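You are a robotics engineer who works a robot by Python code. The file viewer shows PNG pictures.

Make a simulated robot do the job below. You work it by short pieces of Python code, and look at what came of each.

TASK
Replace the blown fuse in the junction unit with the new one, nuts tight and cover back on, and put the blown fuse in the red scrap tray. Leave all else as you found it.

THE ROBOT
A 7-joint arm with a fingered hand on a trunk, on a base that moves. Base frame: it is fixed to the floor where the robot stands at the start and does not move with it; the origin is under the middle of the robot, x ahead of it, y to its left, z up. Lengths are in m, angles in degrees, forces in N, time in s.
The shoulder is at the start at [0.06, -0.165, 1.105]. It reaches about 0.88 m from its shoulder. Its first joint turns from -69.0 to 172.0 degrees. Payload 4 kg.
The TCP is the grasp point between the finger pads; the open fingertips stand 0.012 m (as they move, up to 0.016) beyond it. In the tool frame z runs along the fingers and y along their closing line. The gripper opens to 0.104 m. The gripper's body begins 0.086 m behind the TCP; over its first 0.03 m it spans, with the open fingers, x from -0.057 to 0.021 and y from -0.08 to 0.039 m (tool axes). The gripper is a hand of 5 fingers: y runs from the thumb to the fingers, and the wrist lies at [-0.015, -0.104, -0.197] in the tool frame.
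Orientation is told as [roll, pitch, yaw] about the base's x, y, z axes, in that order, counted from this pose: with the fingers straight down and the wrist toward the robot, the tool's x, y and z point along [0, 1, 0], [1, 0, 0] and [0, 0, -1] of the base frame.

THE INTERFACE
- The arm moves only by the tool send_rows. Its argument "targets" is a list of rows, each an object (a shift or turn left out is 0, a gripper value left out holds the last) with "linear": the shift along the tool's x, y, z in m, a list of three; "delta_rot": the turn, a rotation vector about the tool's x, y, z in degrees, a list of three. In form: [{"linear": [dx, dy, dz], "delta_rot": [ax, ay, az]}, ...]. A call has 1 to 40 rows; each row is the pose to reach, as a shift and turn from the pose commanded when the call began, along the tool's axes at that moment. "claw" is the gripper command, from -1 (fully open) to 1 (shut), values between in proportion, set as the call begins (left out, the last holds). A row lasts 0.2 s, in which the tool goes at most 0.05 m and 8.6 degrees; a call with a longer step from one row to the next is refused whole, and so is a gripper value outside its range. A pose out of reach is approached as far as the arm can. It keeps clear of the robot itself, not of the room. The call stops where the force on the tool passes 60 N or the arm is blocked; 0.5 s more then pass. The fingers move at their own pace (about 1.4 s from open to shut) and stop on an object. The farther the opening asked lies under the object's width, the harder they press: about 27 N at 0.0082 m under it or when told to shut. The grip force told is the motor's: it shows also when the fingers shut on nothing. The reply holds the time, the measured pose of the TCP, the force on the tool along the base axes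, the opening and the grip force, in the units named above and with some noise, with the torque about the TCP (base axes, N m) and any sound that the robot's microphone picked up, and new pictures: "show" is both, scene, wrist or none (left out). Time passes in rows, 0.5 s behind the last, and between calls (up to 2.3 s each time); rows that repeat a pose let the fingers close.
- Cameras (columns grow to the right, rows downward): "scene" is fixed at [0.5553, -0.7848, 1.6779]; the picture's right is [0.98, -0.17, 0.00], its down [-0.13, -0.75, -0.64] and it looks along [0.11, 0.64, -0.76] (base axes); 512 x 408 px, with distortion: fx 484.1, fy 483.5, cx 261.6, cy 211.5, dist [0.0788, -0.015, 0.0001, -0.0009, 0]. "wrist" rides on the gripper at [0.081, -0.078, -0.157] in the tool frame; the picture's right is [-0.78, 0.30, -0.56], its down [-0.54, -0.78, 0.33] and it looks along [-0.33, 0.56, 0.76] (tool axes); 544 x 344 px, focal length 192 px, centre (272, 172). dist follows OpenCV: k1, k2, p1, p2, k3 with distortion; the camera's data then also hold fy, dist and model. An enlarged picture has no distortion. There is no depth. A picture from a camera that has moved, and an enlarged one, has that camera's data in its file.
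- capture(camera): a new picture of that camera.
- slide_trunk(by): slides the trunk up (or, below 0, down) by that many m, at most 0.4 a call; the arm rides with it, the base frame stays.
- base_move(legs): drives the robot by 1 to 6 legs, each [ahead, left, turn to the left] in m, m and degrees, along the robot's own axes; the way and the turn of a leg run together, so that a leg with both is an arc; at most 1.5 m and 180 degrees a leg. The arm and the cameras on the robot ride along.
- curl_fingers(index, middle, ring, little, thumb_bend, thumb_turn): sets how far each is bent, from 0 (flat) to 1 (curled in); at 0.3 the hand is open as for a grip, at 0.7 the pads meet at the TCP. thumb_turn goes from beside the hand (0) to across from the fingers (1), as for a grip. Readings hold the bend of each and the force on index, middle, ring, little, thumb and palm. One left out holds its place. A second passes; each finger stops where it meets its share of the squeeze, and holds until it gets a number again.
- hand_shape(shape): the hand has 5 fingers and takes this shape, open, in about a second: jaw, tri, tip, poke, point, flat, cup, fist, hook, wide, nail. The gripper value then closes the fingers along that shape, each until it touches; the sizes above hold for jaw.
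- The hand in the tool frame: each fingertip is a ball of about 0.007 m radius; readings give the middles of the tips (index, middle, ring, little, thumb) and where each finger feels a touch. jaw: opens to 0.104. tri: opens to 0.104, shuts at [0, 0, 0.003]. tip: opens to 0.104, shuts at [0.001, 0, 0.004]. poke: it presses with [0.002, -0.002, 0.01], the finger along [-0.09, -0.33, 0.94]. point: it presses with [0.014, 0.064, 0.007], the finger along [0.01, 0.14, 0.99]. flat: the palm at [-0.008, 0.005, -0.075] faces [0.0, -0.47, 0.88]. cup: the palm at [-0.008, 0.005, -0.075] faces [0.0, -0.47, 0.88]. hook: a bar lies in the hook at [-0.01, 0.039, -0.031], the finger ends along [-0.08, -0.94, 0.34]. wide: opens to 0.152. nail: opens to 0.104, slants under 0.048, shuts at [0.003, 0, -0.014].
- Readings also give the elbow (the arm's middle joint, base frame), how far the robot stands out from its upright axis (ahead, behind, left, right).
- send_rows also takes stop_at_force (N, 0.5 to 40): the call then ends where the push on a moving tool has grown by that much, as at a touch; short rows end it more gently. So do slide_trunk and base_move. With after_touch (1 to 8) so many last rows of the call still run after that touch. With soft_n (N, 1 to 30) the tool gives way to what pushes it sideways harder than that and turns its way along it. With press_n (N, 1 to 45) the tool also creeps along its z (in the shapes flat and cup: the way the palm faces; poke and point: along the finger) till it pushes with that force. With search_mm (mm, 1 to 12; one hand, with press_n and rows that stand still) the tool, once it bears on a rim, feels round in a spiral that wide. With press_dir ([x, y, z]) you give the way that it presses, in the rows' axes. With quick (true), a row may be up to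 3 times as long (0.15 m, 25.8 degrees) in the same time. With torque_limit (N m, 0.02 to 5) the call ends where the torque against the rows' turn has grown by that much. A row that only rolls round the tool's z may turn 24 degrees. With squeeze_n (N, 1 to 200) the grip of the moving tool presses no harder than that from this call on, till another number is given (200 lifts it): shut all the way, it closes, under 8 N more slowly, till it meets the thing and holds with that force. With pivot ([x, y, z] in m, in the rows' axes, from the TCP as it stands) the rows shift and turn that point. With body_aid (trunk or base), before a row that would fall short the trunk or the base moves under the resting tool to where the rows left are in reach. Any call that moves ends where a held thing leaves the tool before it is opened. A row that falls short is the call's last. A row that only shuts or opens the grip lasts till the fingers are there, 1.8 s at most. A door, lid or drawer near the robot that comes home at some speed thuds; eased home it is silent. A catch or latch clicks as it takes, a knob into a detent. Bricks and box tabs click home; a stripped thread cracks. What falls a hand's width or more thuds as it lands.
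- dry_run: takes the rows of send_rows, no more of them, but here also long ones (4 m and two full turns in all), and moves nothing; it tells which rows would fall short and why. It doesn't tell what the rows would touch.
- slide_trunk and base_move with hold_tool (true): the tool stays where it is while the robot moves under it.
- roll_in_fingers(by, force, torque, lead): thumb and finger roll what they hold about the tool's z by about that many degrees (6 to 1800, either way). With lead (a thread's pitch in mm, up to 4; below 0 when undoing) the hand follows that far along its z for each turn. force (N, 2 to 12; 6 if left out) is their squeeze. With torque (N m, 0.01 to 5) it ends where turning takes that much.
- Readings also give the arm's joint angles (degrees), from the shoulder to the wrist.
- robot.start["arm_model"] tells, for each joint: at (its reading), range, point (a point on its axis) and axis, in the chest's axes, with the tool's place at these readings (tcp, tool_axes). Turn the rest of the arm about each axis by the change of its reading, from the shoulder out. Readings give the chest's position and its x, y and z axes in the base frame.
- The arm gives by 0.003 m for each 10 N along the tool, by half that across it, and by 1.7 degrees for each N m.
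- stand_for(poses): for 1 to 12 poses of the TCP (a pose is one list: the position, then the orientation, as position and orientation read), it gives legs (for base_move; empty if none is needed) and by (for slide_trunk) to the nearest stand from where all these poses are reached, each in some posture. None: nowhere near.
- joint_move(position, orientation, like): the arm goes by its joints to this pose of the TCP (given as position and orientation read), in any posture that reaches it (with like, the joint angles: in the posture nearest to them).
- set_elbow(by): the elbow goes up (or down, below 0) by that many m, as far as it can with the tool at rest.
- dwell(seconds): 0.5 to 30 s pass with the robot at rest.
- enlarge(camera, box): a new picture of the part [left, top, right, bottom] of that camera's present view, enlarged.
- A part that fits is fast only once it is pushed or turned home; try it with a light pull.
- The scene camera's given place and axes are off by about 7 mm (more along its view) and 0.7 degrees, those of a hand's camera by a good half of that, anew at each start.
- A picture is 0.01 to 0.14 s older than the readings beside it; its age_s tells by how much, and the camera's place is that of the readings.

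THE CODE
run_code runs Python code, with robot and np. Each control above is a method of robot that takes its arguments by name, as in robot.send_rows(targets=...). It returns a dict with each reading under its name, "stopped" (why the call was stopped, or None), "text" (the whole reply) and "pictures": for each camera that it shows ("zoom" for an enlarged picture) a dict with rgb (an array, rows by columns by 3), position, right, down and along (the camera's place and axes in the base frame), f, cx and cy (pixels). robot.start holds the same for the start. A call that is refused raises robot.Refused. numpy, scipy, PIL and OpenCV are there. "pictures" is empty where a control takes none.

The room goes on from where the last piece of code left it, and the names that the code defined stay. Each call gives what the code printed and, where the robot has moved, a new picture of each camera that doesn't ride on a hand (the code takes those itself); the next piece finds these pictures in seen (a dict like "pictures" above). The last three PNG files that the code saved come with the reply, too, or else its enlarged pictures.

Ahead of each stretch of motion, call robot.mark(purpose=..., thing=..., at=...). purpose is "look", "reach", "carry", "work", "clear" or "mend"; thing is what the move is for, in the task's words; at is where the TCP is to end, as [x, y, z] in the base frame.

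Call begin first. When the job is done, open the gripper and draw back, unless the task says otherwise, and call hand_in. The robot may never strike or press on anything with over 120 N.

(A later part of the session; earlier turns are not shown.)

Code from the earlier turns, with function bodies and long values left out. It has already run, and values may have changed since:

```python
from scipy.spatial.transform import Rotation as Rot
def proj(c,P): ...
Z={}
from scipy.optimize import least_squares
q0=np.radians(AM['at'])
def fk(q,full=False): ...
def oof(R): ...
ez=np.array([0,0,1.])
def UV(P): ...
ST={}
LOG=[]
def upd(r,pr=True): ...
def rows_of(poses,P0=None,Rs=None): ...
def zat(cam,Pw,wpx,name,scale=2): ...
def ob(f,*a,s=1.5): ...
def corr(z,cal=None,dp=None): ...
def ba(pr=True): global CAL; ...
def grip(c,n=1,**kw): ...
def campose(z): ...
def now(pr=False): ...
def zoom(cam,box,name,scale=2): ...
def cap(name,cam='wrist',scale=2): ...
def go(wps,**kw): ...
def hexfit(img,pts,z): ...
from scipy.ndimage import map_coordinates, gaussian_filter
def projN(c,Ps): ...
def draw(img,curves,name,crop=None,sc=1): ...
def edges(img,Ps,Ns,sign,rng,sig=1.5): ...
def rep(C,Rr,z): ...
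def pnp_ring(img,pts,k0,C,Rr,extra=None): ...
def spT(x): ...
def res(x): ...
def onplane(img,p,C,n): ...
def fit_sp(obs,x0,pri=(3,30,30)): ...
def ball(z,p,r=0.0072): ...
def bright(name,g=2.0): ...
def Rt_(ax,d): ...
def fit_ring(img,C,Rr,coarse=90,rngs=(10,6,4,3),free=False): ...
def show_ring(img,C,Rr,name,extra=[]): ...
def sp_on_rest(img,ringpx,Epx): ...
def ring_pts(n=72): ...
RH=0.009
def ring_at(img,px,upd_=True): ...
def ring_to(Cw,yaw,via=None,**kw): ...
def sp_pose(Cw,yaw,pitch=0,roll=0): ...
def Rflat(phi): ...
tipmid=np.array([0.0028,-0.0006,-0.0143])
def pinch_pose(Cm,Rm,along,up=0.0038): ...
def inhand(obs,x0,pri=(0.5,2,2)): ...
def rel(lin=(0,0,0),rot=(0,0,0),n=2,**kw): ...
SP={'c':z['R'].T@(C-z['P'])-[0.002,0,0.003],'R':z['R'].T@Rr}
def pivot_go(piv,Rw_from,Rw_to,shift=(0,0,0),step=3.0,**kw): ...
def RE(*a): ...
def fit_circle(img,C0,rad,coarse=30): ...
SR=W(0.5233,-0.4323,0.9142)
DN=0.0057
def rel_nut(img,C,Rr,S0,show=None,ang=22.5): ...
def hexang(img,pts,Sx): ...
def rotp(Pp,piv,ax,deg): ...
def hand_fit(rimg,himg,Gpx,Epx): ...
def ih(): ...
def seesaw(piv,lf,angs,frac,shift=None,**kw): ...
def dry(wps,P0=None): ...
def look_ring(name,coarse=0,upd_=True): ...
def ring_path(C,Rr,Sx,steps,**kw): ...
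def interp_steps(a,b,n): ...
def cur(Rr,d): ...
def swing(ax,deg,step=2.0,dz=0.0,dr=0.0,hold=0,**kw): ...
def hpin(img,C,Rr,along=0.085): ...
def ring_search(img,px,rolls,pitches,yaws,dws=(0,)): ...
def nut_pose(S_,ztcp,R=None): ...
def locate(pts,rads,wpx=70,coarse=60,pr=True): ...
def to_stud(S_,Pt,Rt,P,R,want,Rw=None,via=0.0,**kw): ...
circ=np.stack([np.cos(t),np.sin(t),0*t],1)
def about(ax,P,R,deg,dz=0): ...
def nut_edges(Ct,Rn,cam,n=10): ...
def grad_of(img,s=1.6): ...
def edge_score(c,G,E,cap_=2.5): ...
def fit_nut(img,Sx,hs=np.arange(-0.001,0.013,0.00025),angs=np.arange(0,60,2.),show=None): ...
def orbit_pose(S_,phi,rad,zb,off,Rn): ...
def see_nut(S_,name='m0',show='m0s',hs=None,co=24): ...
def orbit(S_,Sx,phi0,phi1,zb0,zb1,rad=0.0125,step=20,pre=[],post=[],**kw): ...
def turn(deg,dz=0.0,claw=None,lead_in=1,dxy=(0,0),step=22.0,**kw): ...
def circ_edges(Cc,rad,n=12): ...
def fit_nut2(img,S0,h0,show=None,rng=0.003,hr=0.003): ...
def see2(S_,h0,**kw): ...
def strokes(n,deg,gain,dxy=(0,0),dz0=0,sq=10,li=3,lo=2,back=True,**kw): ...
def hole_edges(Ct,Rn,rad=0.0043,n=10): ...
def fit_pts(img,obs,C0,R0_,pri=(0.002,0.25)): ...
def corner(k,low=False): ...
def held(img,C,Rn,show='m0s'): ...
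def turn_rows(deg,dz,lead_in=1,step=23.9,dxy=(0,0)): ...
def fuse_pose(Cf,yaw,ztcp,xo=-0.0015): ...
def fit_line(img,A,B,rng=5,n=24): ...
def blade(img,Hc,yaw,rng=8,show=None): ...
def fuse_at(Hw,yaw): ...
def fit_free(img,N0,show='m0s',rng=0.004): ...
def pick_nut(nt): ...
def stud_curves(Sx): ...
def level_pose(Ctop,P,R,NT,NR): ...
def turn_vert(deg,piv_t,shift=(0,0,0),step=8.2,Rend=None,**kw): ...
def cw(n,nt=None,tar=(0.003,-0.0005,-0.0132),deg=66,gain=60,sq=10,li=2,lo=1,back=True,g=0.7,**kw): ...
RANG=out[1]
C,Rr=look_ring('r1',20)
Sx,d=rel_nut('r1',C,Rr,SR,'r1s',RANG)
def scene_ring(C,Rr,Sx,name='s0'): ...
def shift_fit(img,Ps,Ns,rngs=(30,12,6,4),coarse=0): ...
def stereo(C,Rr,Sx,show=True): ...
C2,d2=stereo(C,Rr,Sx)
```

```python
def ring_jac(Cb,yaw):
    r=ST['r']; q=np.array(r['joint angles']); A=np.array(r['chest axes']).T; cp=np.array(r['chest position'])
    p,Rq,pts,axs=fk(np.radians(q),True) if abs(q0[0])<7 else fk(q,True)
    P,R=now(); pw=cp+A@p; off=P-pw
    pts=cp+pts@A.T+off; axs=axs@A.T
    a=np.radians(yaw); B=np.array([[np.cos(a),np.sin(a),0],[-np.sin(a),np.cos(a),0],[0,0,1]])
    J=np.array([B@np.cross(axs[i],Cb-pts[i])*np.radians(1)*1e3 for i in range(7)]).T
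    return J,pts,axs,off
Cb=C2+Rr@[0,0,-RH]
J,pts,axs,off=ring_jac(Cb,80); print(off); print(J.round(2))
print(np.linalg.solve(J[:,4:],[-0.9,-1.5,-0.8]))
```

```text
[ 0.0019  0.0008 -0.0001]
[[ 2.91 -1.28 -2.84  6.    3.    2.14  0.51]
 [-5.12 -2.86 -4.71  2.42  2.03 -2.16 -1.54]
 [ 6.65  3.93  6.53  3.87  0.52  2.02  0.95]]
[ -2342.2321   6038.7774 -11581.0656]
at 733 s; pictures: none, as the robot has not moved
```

```python
def jmove(dq,n=1,**kw):
    J,pts,axs,off=ring_jac(np.zeros(3),0); P,R=now(); ps=[]
    for k in range(1,n+1):
        Pn,Rn=P.copy(),R.copy()
        for i in range(6,-1,-1):
            D=Rot.from_rotvec(axs[i]*np.radians(dq[i]*k/n)).as_matrix(); Pn=pts[i]+D@(Pn-pts[i]); Rn=D@Rn
        ps.append((Pn,Rn))
    q=np.array(ST['r']['joint angles']); r=upd(robot.send_rows(targets=rows_of(ps),**kw),False); print('dq',(np.array(r['joint angles'])-q).round(1),'F',r['wrist_force'],r['finger forces']); return r
def meas(S_,ang,show=False):
    C,Rr=look_ring('r1',20); ih(); Sx,d=rel_nut('r1',C,Rr,S_,'r1s' if show else None,ang); C2,d2=stereo(C,Rr,Sx); return C2,Rr,Sx,d2
r=jmove([0,0,0,0,-0.42,0,0.48],2)
C,Rr,Sx,d=meas(SR,RANG)
```

```text
dq [ 0.2  0.   0.  -0.5  0.   0.   0.1] F [-0.5, -0.4, -1.0] [3.6, 0.0, 0.0, 0.0, 3.6, 0.1]
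fit 0.84 ring uv [ 0.5181 -0.4305  0.9251] rpy(handle frame) [  0.4 -16.8  84.9] tool [ 0.0876 -0.0114 -0.0325]
in-hand rpy [-5.5 -6.2  2.8]
stud [ 0.5225 -0.4316  0.9142] 2.95 ring bottom rel. nut top: fwd 1.9 left 4.6 up 8.0
stereo: fwd 1.6 left 2.6 up 3.1 rpy 0.4 -16.8 84.9 | depth 5.4 resid 0.5 fits 2.1 0.4
at 734 s; pictures: scene, r1.png, s0.png, s0s.png
```

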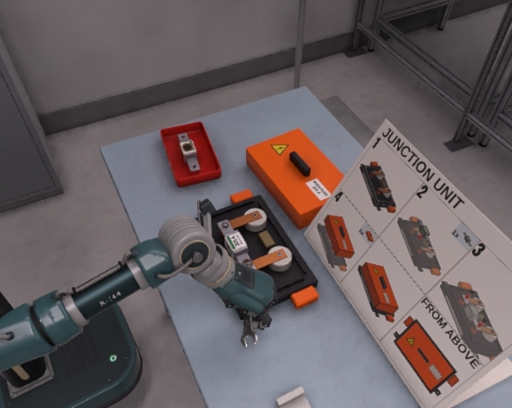

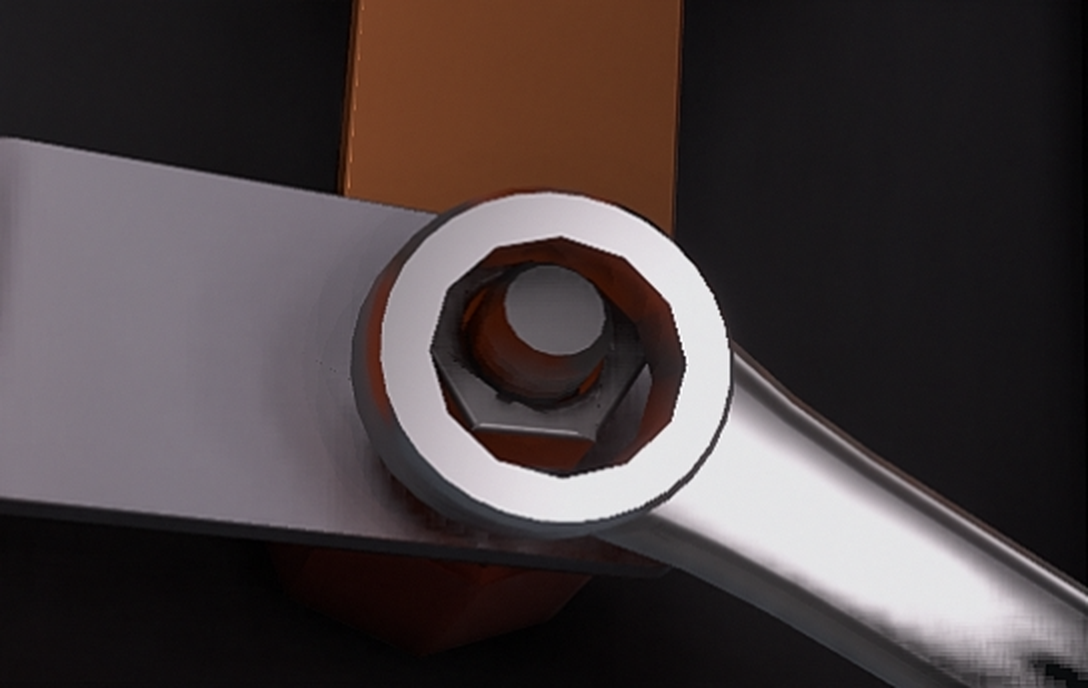

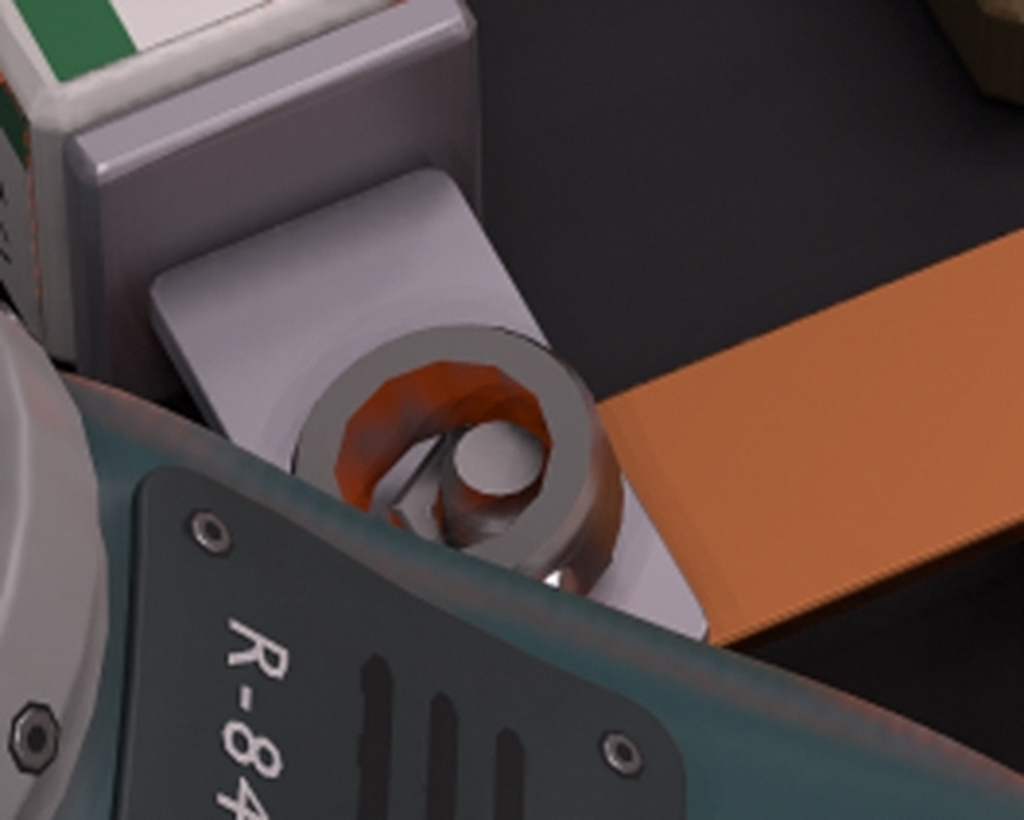

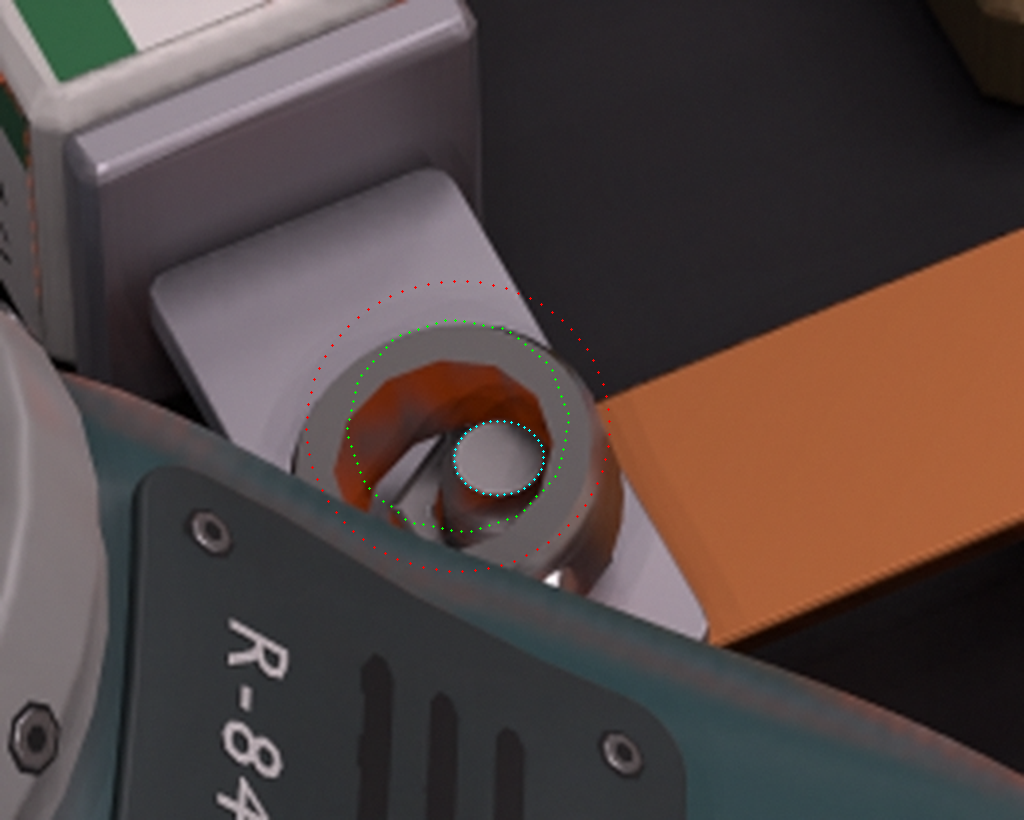

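```python
print(ST['r']['text'])
C,Rr=ring_search('r1',(557,357),(-25,-15,-5),(-12,-4),(80,84),(0,0.003)); z=Z['r1']; SP.update(c=z['R'].T@(C-z['P']),R=z['R'].T@Rr); ih(); hpin('r1',C,Rr,0.086)
Sx,d=rel_nut('r1',C,Rr,SR,'r1s',RANG); C2,d2=stereo(C,Rr,Sx)
zat('wrist',z['P']+z['R']@[0.003,0,-0.012],80,'m0')
```

```text
clock: 734.1
position: [0.6087, -0.3566, 0.8955]
orientation: [-2.2, 4.7, -12.2]
wrist_force: [-0.5, -0.4, -1.0]
torque: [0.01, 0.0, 0.02]
gripper_width: 0.0086
finger_force: 3.1
shape: fingers
bend: [0.75, 0.97, 0.99, 0.71, 0.5, 1.0]
finger forces: [3.6, 0.0, 0.0, 0.0, 3.6, 0.1]
fingertips: [[0.0037, 0.0105, -0.0143], [-0.0091, -0.0044, -0.0539], [-0.0256, -0.0065, -0.0612], [-0.0399, 0.0135, -0.0183], [0.0033, -0.0133, -0.0147]]
touch: [[0.0019, 0.0045, -0.0109], -, -, -, [0.0003, -0.008, -0.0089]]
joint angles: [-25.0, 55.9, 25.8, 109.7, 39.3, -71.5, 36.2]
elbow: [0.2198, -0.4498, 1.0749]
joints allow a turn about the tool's z of: [130.0, -200.0]
trunk travel left (down, up): [-0.743, 0.167]
robot x, y, heading: [0.0668, -0.0252, 19.9]
stands out: [0.453, 0.24, 0.24, 0.568]
chest position: [0.0683, -0.0278, 1.2481]
chest axes: [[0.9408, 0.3391, -0.0008], [-0.3391, 0.9407, 0.0041], [0.0021, -0.0036, 1.0]]
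fit 0.13 ring uv [ 0.5184 -0.4315  0.917 ] rpy(handle frame) [-11.   -4.2  82.4] tool [ 0.0872 -0.0099 -0.0244]
in-hand rpy [-15.8  -6.    5.1]
handle at pinch, tool frame [ 0.0026 -0.0011 -0.0112]
stud [ 0.5225 -0.4316  0.9142] 2.95 ring bottom rel. nut top: fwd -1.0 left 2.0 up -0.3
stereo: fwd -1.0 left 2.0 up -0.3 rpy -11.0 -4.2 82.4 | depth 0.0 resid 0.0 fits 0.5 0.4
at 734 s; pictures: s0.png, s0s.png, m0.png
```

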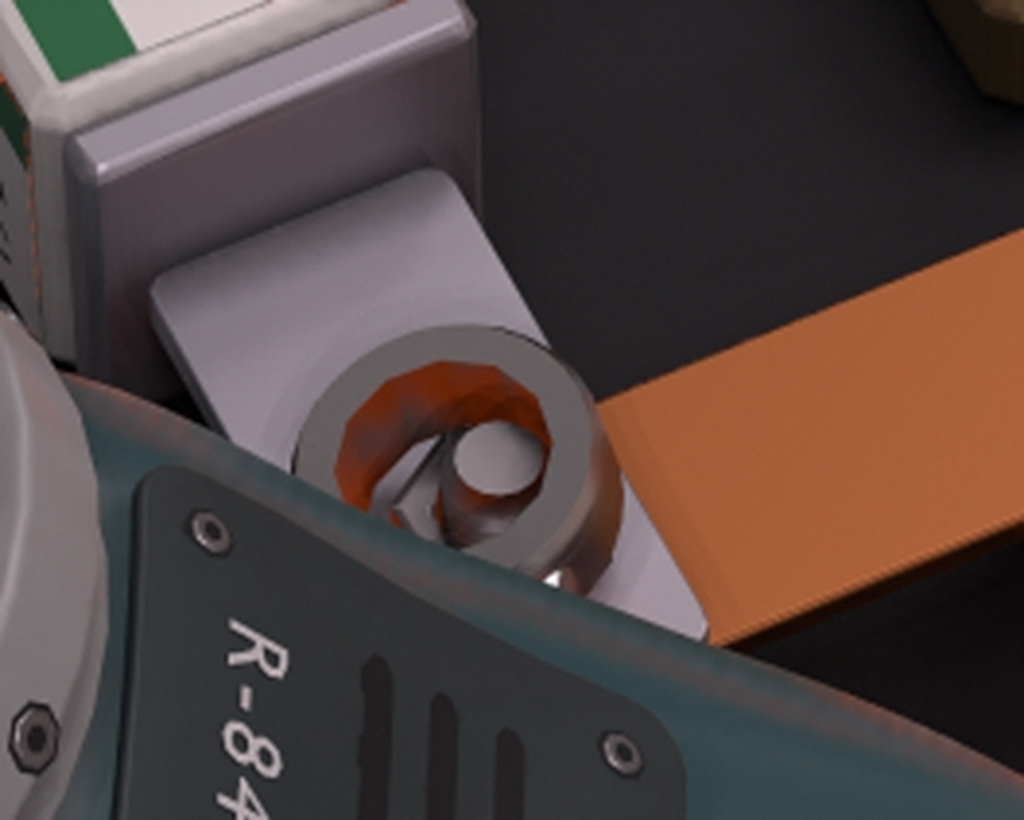

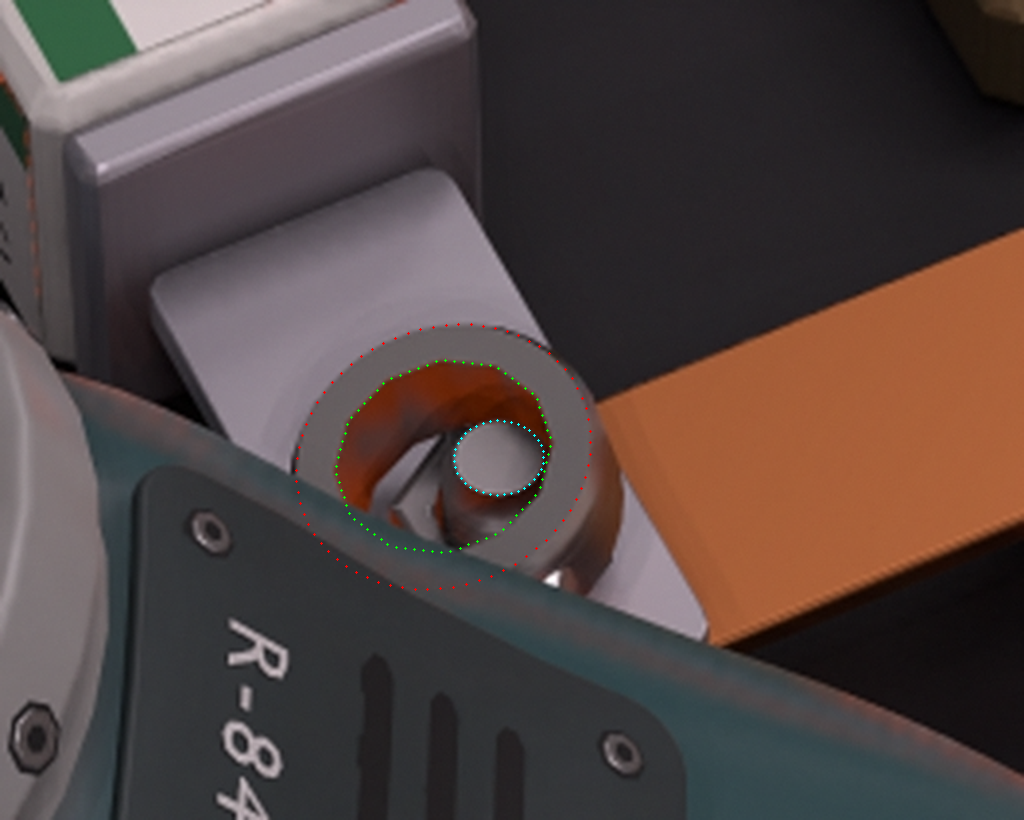

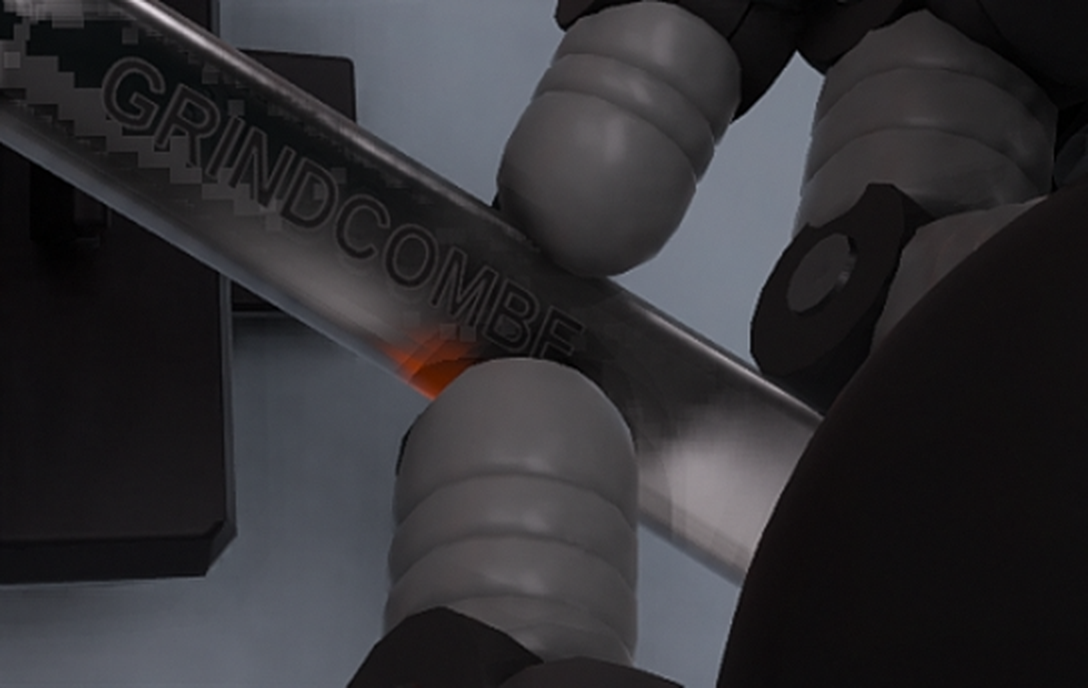

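```python
a=cur(Rr,d2); print(np.round(a,1))
b=[-0.6,0.8,-0.8,-7,-19.5,83]
P,R=now(); robot.mark(purpose='mend',thing='spanner',at=[float(x) for x in P-ez*0.023])
r=ring_path(C2,Rr,Sx,interp_steps(a,b,7),stop_at_force=3)
C,Rr=look_ring('r1',20); ih(); hpin('r1',C,Rr,0.086); Sx,d=rel_nut('r1',C,Rr,SR,'r1s',RANG); C2,d2=stereo(C,Rr,Sx)
print('tail',UV(C2+Rr@[-0.165,0,-0.007]))
```

```text
[ -1.    2.   -0.3 -11.   -4.2  82.4]
t 735.8 P [0.6114, -0.3488, 0.8741] uv [ 0.4889 -0.5064  0.8741] o [12.7, 9.2, -8.9] F [0.2, -0.3, -0.7] T [0.04, 0.02, -0.03] w 0.008 ff 3.5 stop None
    ['touch: [[0.0023, 0.0042, -0.0114], -, -, -, [0.0003, -0.0083, -0.008]]', "joints allow a turn about the tool's z of: [160.0, -170.0]"]
    [4.0, 0.1, 0.0, 0.0, 3.5, 0.0] [0.0037, 0.0105, -0.0143] [0.0033, -0.0133, -0.0147]
fit 0.14 ring uv [ 0.5169 -0.4332  0.9196] rpy(handle frame) [ -9.6 -19.9  83.8] tool [ 0.0868 -0.0115 -0.0258]
in-hand rpy [-18.2  -6.6   5.8]
handle at pinch, tool frame [ 0.0025 -0.0015 -0.0117]
stud [ 0.5225 -0.4314  0.9142] 3.02 ring bottom rel. nut top: fwd -0.7 left 2.9 up 2.7
stereo: fwd -0.5 left 2.6 up 1.7 rpy -9.6 -19.9 83.8 | depth 1.1 resid 0.0 fits 1.0 0.7
tail [ 0.46   -0.5747  0.8558]
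at 736 s; pictures: scene, r1s.png, s0.png, s0s.png
```

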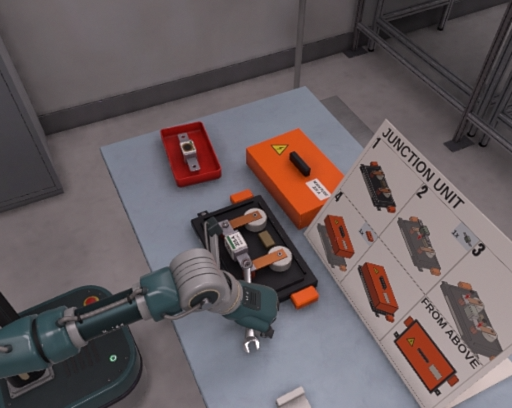

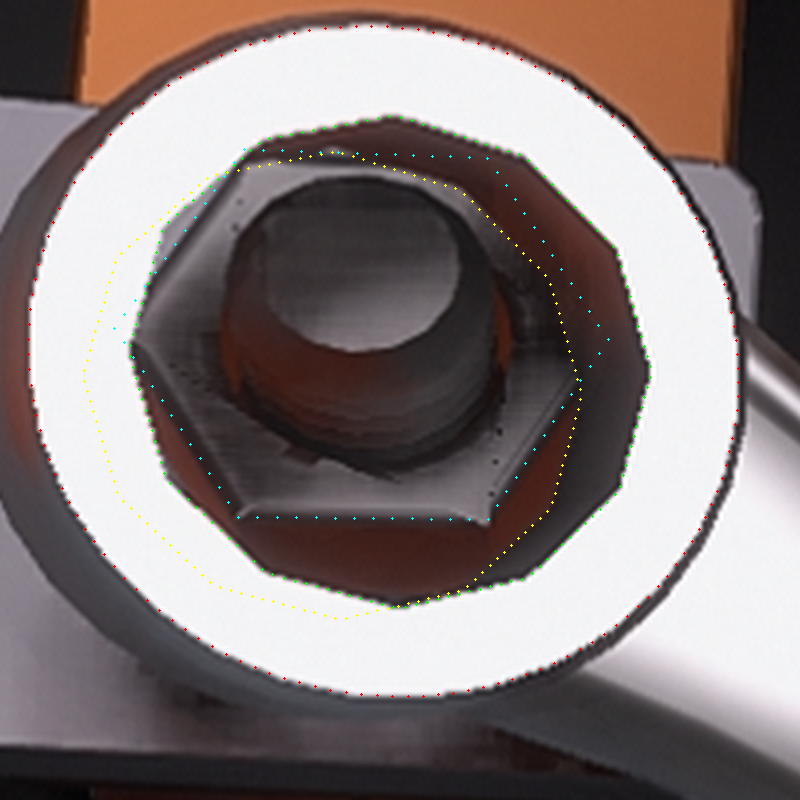

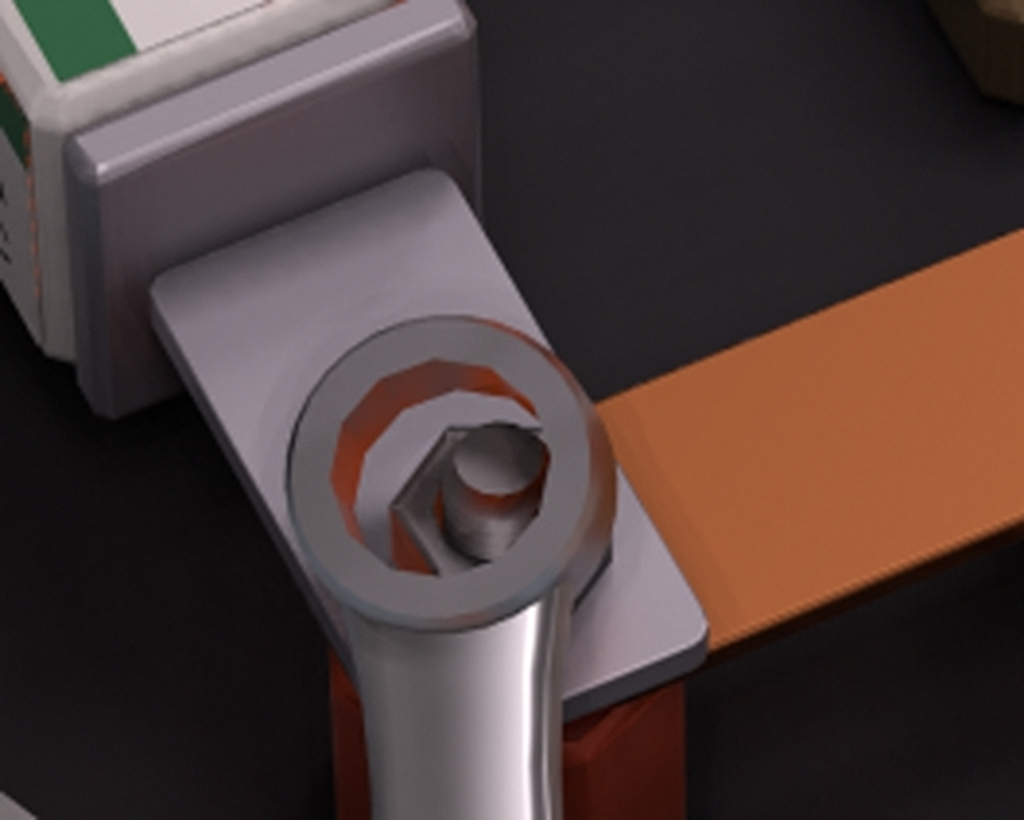

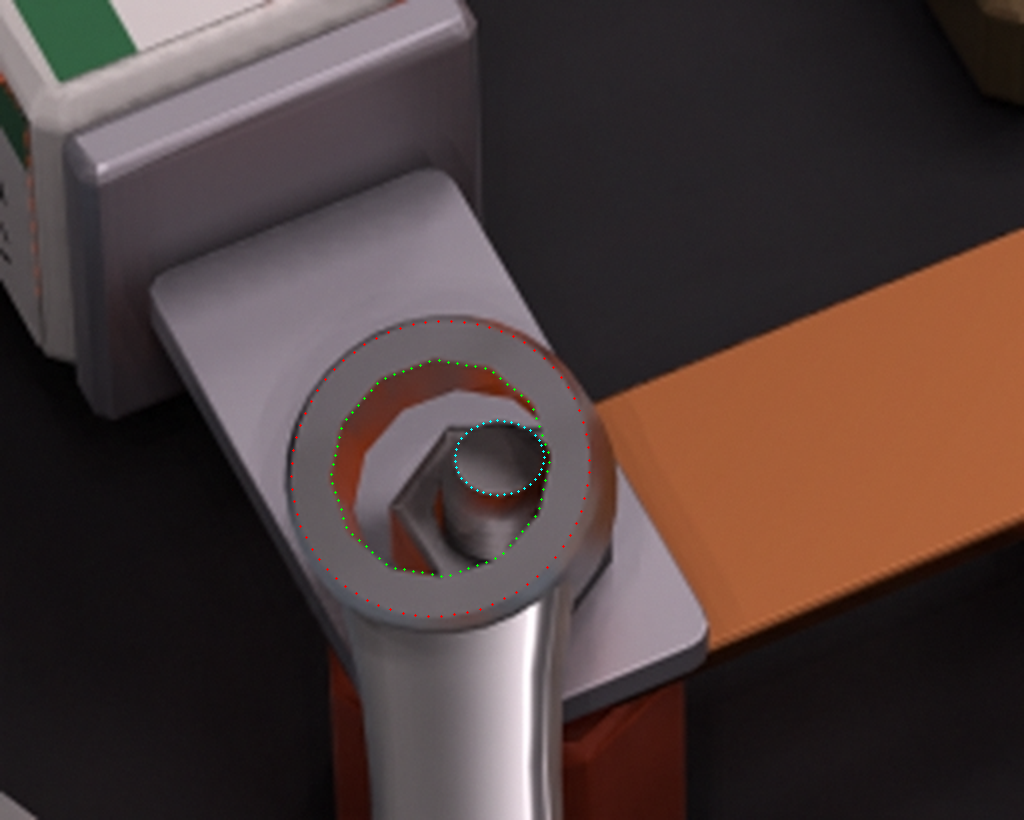

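```python
a=cur(Rr,d2)
b=[-0.8,-0.3,-0.6,-7,-20.2,83]
r=ring_path(C2,Rr,Sx,interp_steps(a,b,3),stop_at_force=3)
r=grip(0.62,squeeze_n=7.5); print(r['shape'],r['fingertips'])
z=zat('wrist',SR,90,'r1')
c=corr(Z['r1']); C,Rr=ring_search('r1',proj(c,SR+[0,0,0.003]-0.004*np.array([0.12,0.99,0])),(-6,0),(-21,),(83,),(0,)); z=Z['r1']; SP.update(c=z['R'].T@(C-z['P']),R=z['R'].T@Rr); ih(); hpin('r1',C,Rr,0.086)
Sx,d=rel_nut('r1',C,Rr,SR,'r1s',RANG); C2,d2=stereo(C,Rr,Sx)
```

```text
t 736.7 P [0.6125, -0.3501, 0.8723] uv [ 0.4896 -0.5079  0.8723] o [12.9, 11.7, -8.9] F [0.8, -0.3, 1.2] T [0.03, 0.01, 0.02] w 0.0079 ff 3.8 stop None
    ['touch: [[0.0029, 0.004, -0.0116], -, -, -, [0.0013, -0.0078, -0.0095]]', "joints allow a turn about the tool's z of: [170.0, -120.0]"]
    [4.0, 0.0, 0.1, 0.0, 3.8, 0.1] [0.0041, 0.0092, -0.0147] [0.0033, -0.0133, -0.0147]
t 738.1 P [0.6125, -0.3498, 0.8718] uv [ 0.4897 -0.5076  0.8718] o [12.9, 11.6, -8.9] F [0.5, 0.0, -0.6] T [0.01, 0.0, -0.01] w 0.0197 ff 0.0 stop None
    ['mean force: [0.06, -0.37, 0.31]', "joints allow a turn about the tool's z of: [170.0, -120.0]"]
nail [[0.0032, 0.0173, -0.014], [-0.0089, -0.0046, -0.0482], [-0.0249, -0.0072, -0.056], [-0.0357, -0.0091, -0.0559], [0.0016, -0.0164, -0.0145]]
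fit 0.16 ring uv [ 0.5199 -0.4361  0.9172] rpy(handle frame) [ -5.  -20.9  83. ] tool [ 0.0857 -0.0117 -0.0266]
in-hand rpy [-16.   -7.2   6.1]
handle at pinch, tool frame [ 0.0015 -0.0014 -0.0116]
stud [ 0.5232 -0.432   0.9142] 3.25 ring bottom rel. nut top: fwd -1.9 left 0.6 up 0.3
stereo: fwd -1.8 left 0.5 up 0.1 rpy -5.0 -20.9 83.0 | depth 0.3 resid 0.1 fits 0.8 0.4
at 738 s; pictures: scene, r1s.png, s0.png, s0s.png
```

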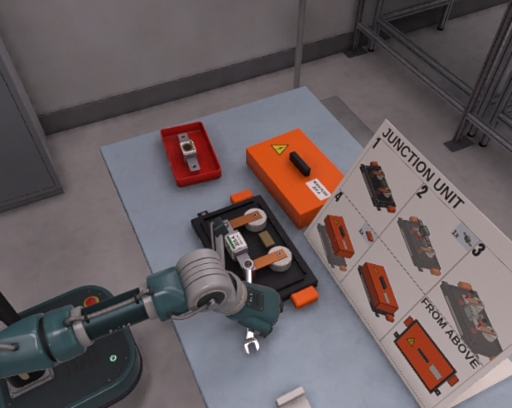

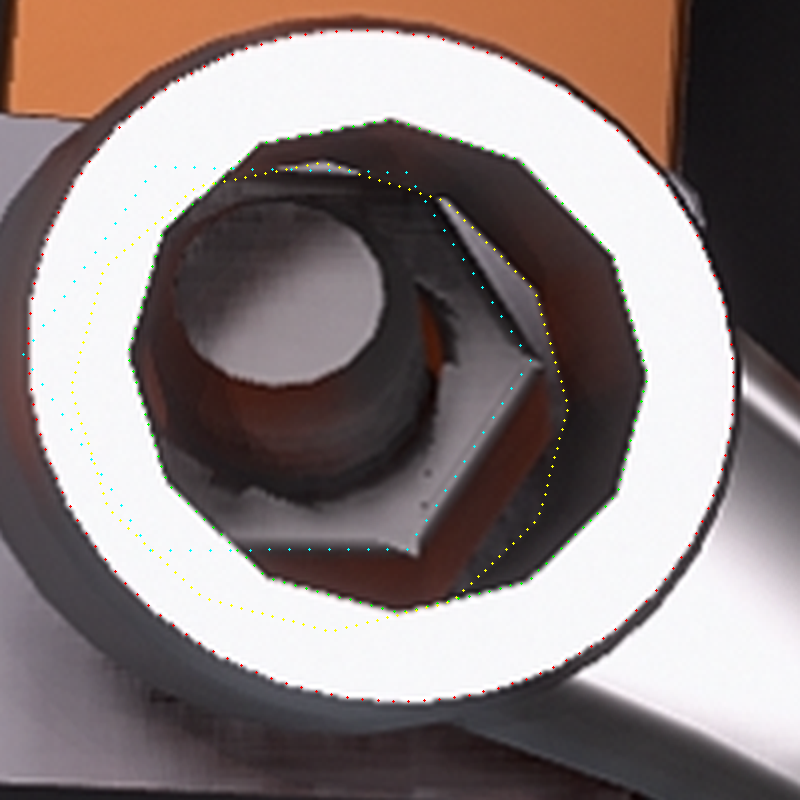

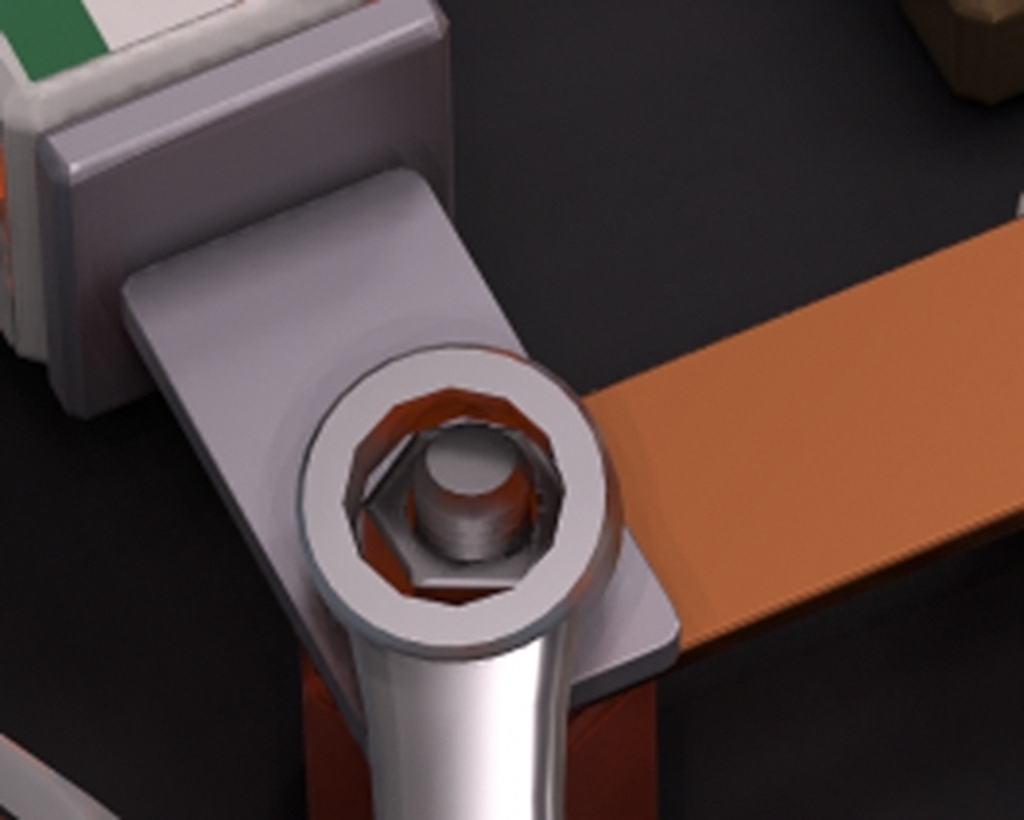

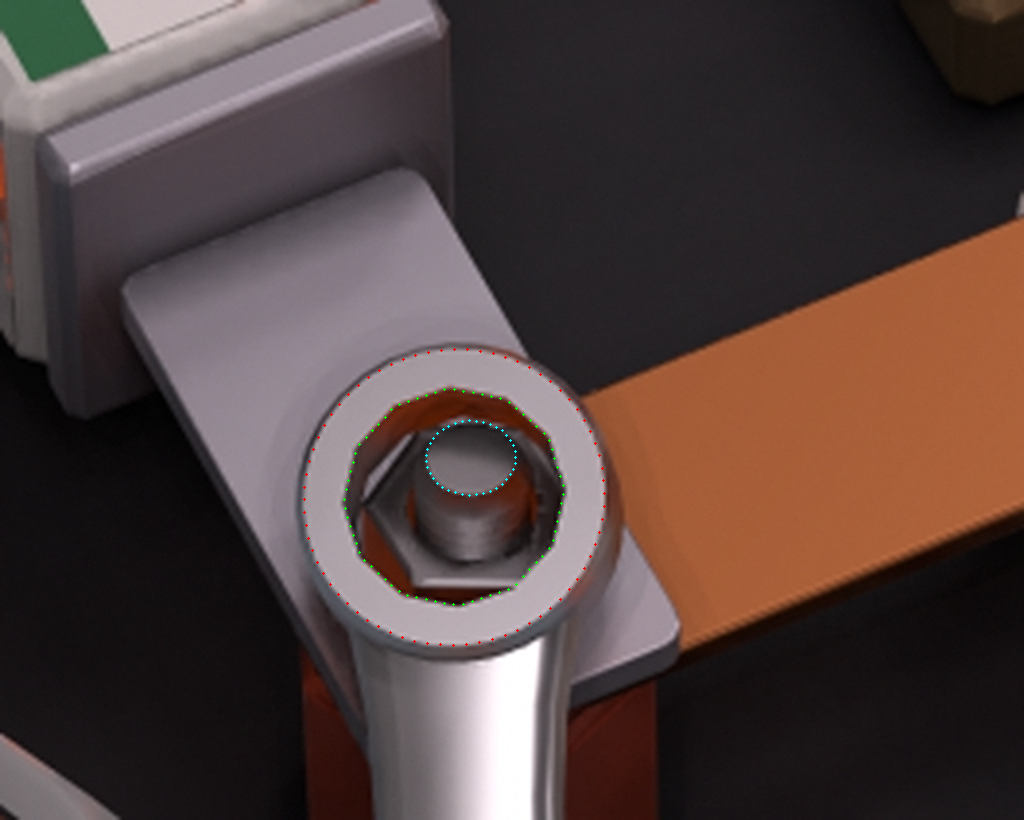

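```python
Cm=C+Rr@[0,0,-0.0045]
Pg,Rg=pinch_pose(Cm,Rr@Rt_('x',-3),0.085,0.0025); print(Pg,oof(Rg))
z=Z['r1']; P,R=z['P'],z['R']; ST['P'],ST['R']=P.copy(),R.copy()
D=Rot.from_matrix(Rg@R.T).as_rotvec(); t0=P+R@tipmid; t1=Pg+Rg@tipmid; ps=[]
for k in (0.15,0.42,0.7,0.9,1.0):
    Rk=Rot.from_rotvec(D*k).as_matrix()@R; ps.append((t0+(t1-t0)*k+ez*0.002*np.sin(np.pi*k)-Rk@tipmid,Rk))
robot.mark(purpose='reach',thing='spanner',at=[float(x) for x in Pg])
r=upd(robot.send_rows(targets=rows_of(ps),claw=0.55,stop_at_force=3)); print(r['finger forces'],r['fingertips'])
P,R=now(); SP.update(c=R.T@(C-P),R=R.T@Rr)
C,Rr=look_ring('r1',20); ih(); hpin('r1',C,Rr,0.085); Sx,d=rel_nut('r1',C,Rr,SR,None,RANG); C2,d2=stereo(C,Rr,Sx,False); hpin('r1',C2,Rr,0.085)
zat('wrist',P+R@[0.003,0,-0.012],80,'m0')
```

```text
[ 0.6147 -0.3487  0.8709] [21.055  -7.5065 -9.8918]
t 739.7 P [0.6153, -0.3488, 0.8707] uv [ 0.4927 -0.5075  0.8707] o [20.8, -7.5, -9.7] F [-0.1, -0.1, -0.8] T [-0.03, 0.01, -0.04] w 0.0233 ff 0.1 stop None
    ["joints allow a turn about the tool's z of: [160.0, -170.0]"]
[0.0, 0.0, 0.1, 0.1, 0.0, 0.0] [[0.002, 0.0183, -0.0138], [-0.0086, -0.0038, -0.0468], [-0.0249, -0.0072, -0.056], [-0.0361, -0.0079, -0.0608], [0.002, -0.0188, -0.0149]]
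fit 0.28 ring uv [ 0.5189 -0.4356  0.9175] rpy(handle frame) [ -5.  -20.6  83.2] tool [ 0.0885 -0.0013 -0.0165]
in-hand rpy [3.  0.1 0.3]
handle at pinch, tool frame [ 0.0035 -0.0011 -0.0122]
stud [ 0.5229 -0.4319  0.9142] 2.95 ring bottom rel. nut top: fwd -1.8 left 1.4 up 0.6
stereo: fwd -1.3 left 0.5 up -0.5 rpy -5.0 -20.6 83.2 | depth 1.5 resid 0.1 fits 0.8 0.5
handle at pinch, tool frame [ 0.0035 -0.0004 -0.0109]
at 740 s; pictures: scene, r1.png, s0.png, m0.png
```

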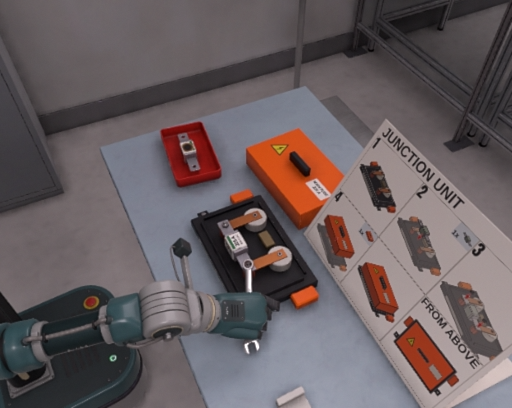

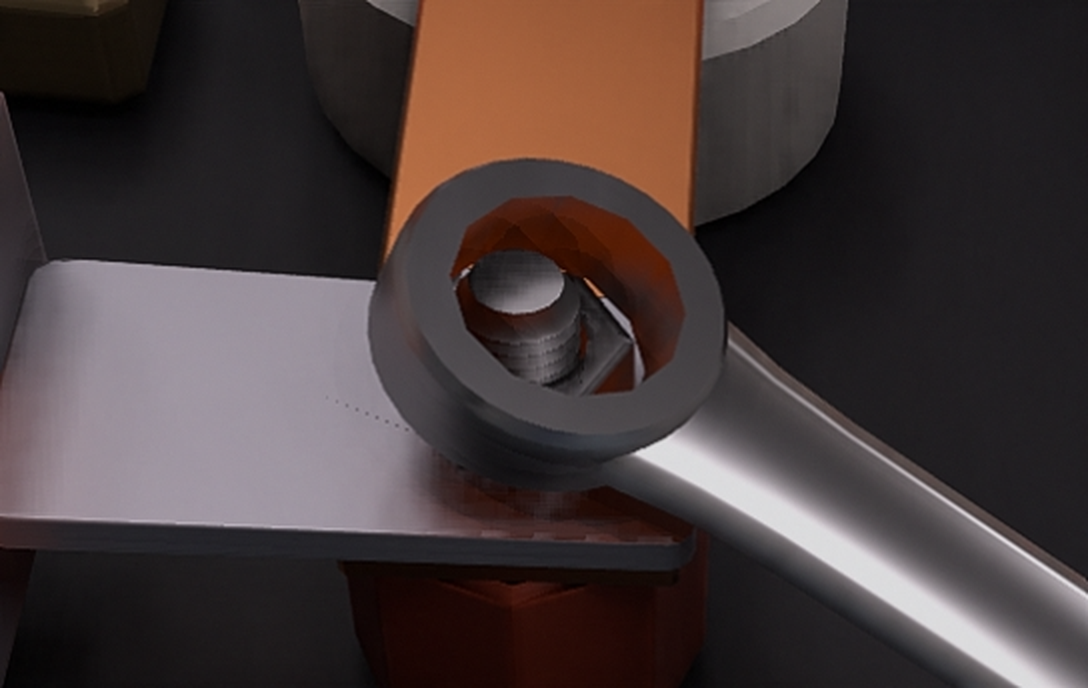

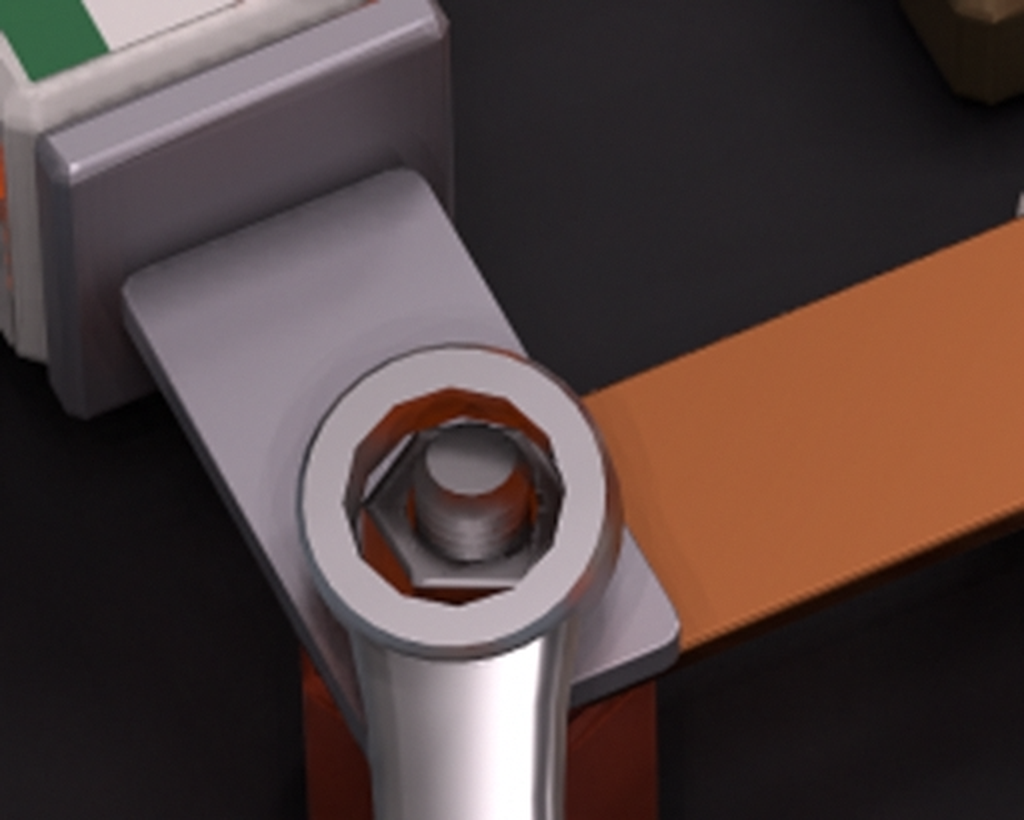

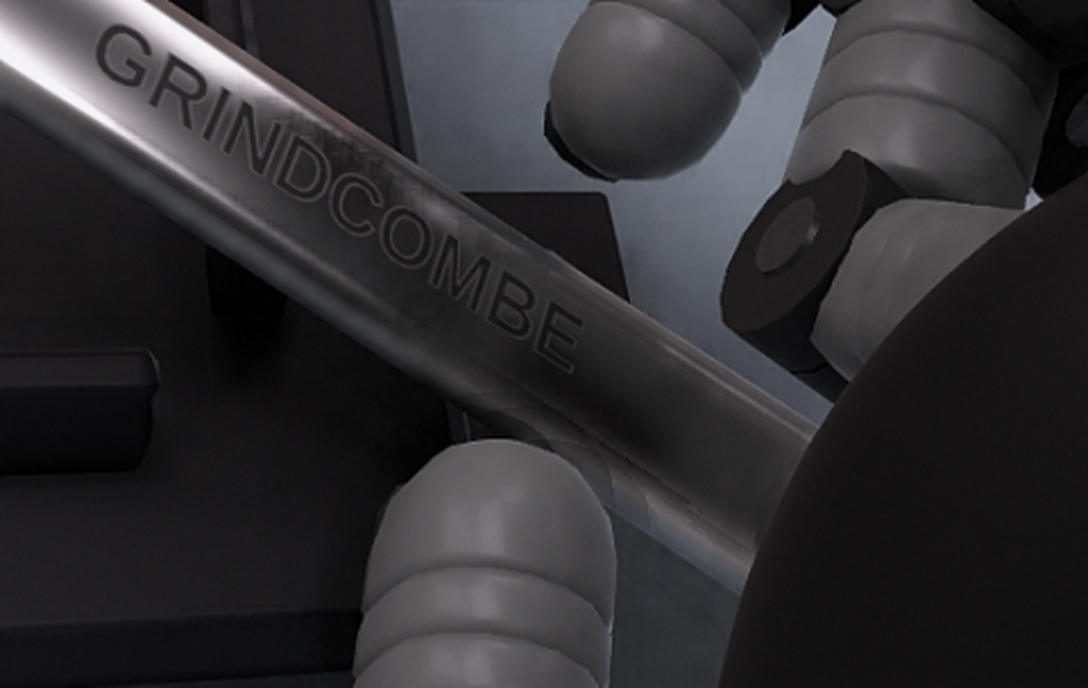

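```python
r=upd(robot.slide_trunk(by=-0.0015)); print(r['joint angles'],r['chest position'])
r=grip(1,squeeze_n=7.5); print(r['finger forces'],r['fingertips'][0],r['fingertips'][4])
C,Rr,Sx,d=meas(SR,RANG); hpin('r1',C,Rr,0.085)
```

```text
t 740.2 P [0.6155, -0.3493, 0.8685] uv [ 0.4927 -0.508   0.8685] o [20.8, -7.4, -9.7] F [0.2, 0.2, 0.1] T [0.03, -0.02, -0.01] w 0.0233 ff 0.0 stop None
[-28.8, 40.0, 35.8, 103.2, 57.6, -47.6, 15.0] [0.0685, -0.029, 1.2479]
t 741.9 P [0.6165, -0.3489, 0.8709] uv [ 0.4938 -0.5079  0.8709] o [20.8, -7.5, -9.7] F [0.3, -0.3, 0.8] T [0.0, 0.04, 0.01] w 0.0078 ff 7.2 stop None
    ['mean force: [0.09, -0.02, 0.71]', 'touch: [[0.0031, 0.0049, -0.0098], -, -, -, [0.0031, -0.0075, -0.0142]]', "joints allow a turn about the tool's z of: [160.0, -170.0]"]
[7.6, 0.0, 0.1, 0.0, 6.3, 0.1] [0.004, 0.0103, -0.0123] [0.0028, -0.0131, -0.0156]
fit 0.85 ring uv [ 0.5135 -0.4366  0.925 ] rpy(handle frame) [ -0.1 -24.1  79.2] tool [ 0.0882 -0.0045 -0.0255]
in-hand rpy [3.  0.1 0.3]
stud [ 0.5238 -0.4317  0.9142] 2.96 ring bottom rel. nut top: fwd -5.3 left 6.9 up 8.3
stereo: fwd -3.7 left 3.9 up 4.4 rpy -0.1 -24.1 79.2 | depth 5.2 resid 0.8 fits 2.0 0.4
handle at pinch, tool frame [ 0.0036 -0.0083 -0.0122]
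at 742 s; pictures: scene, r1.png, s0.png, s0s.png
```

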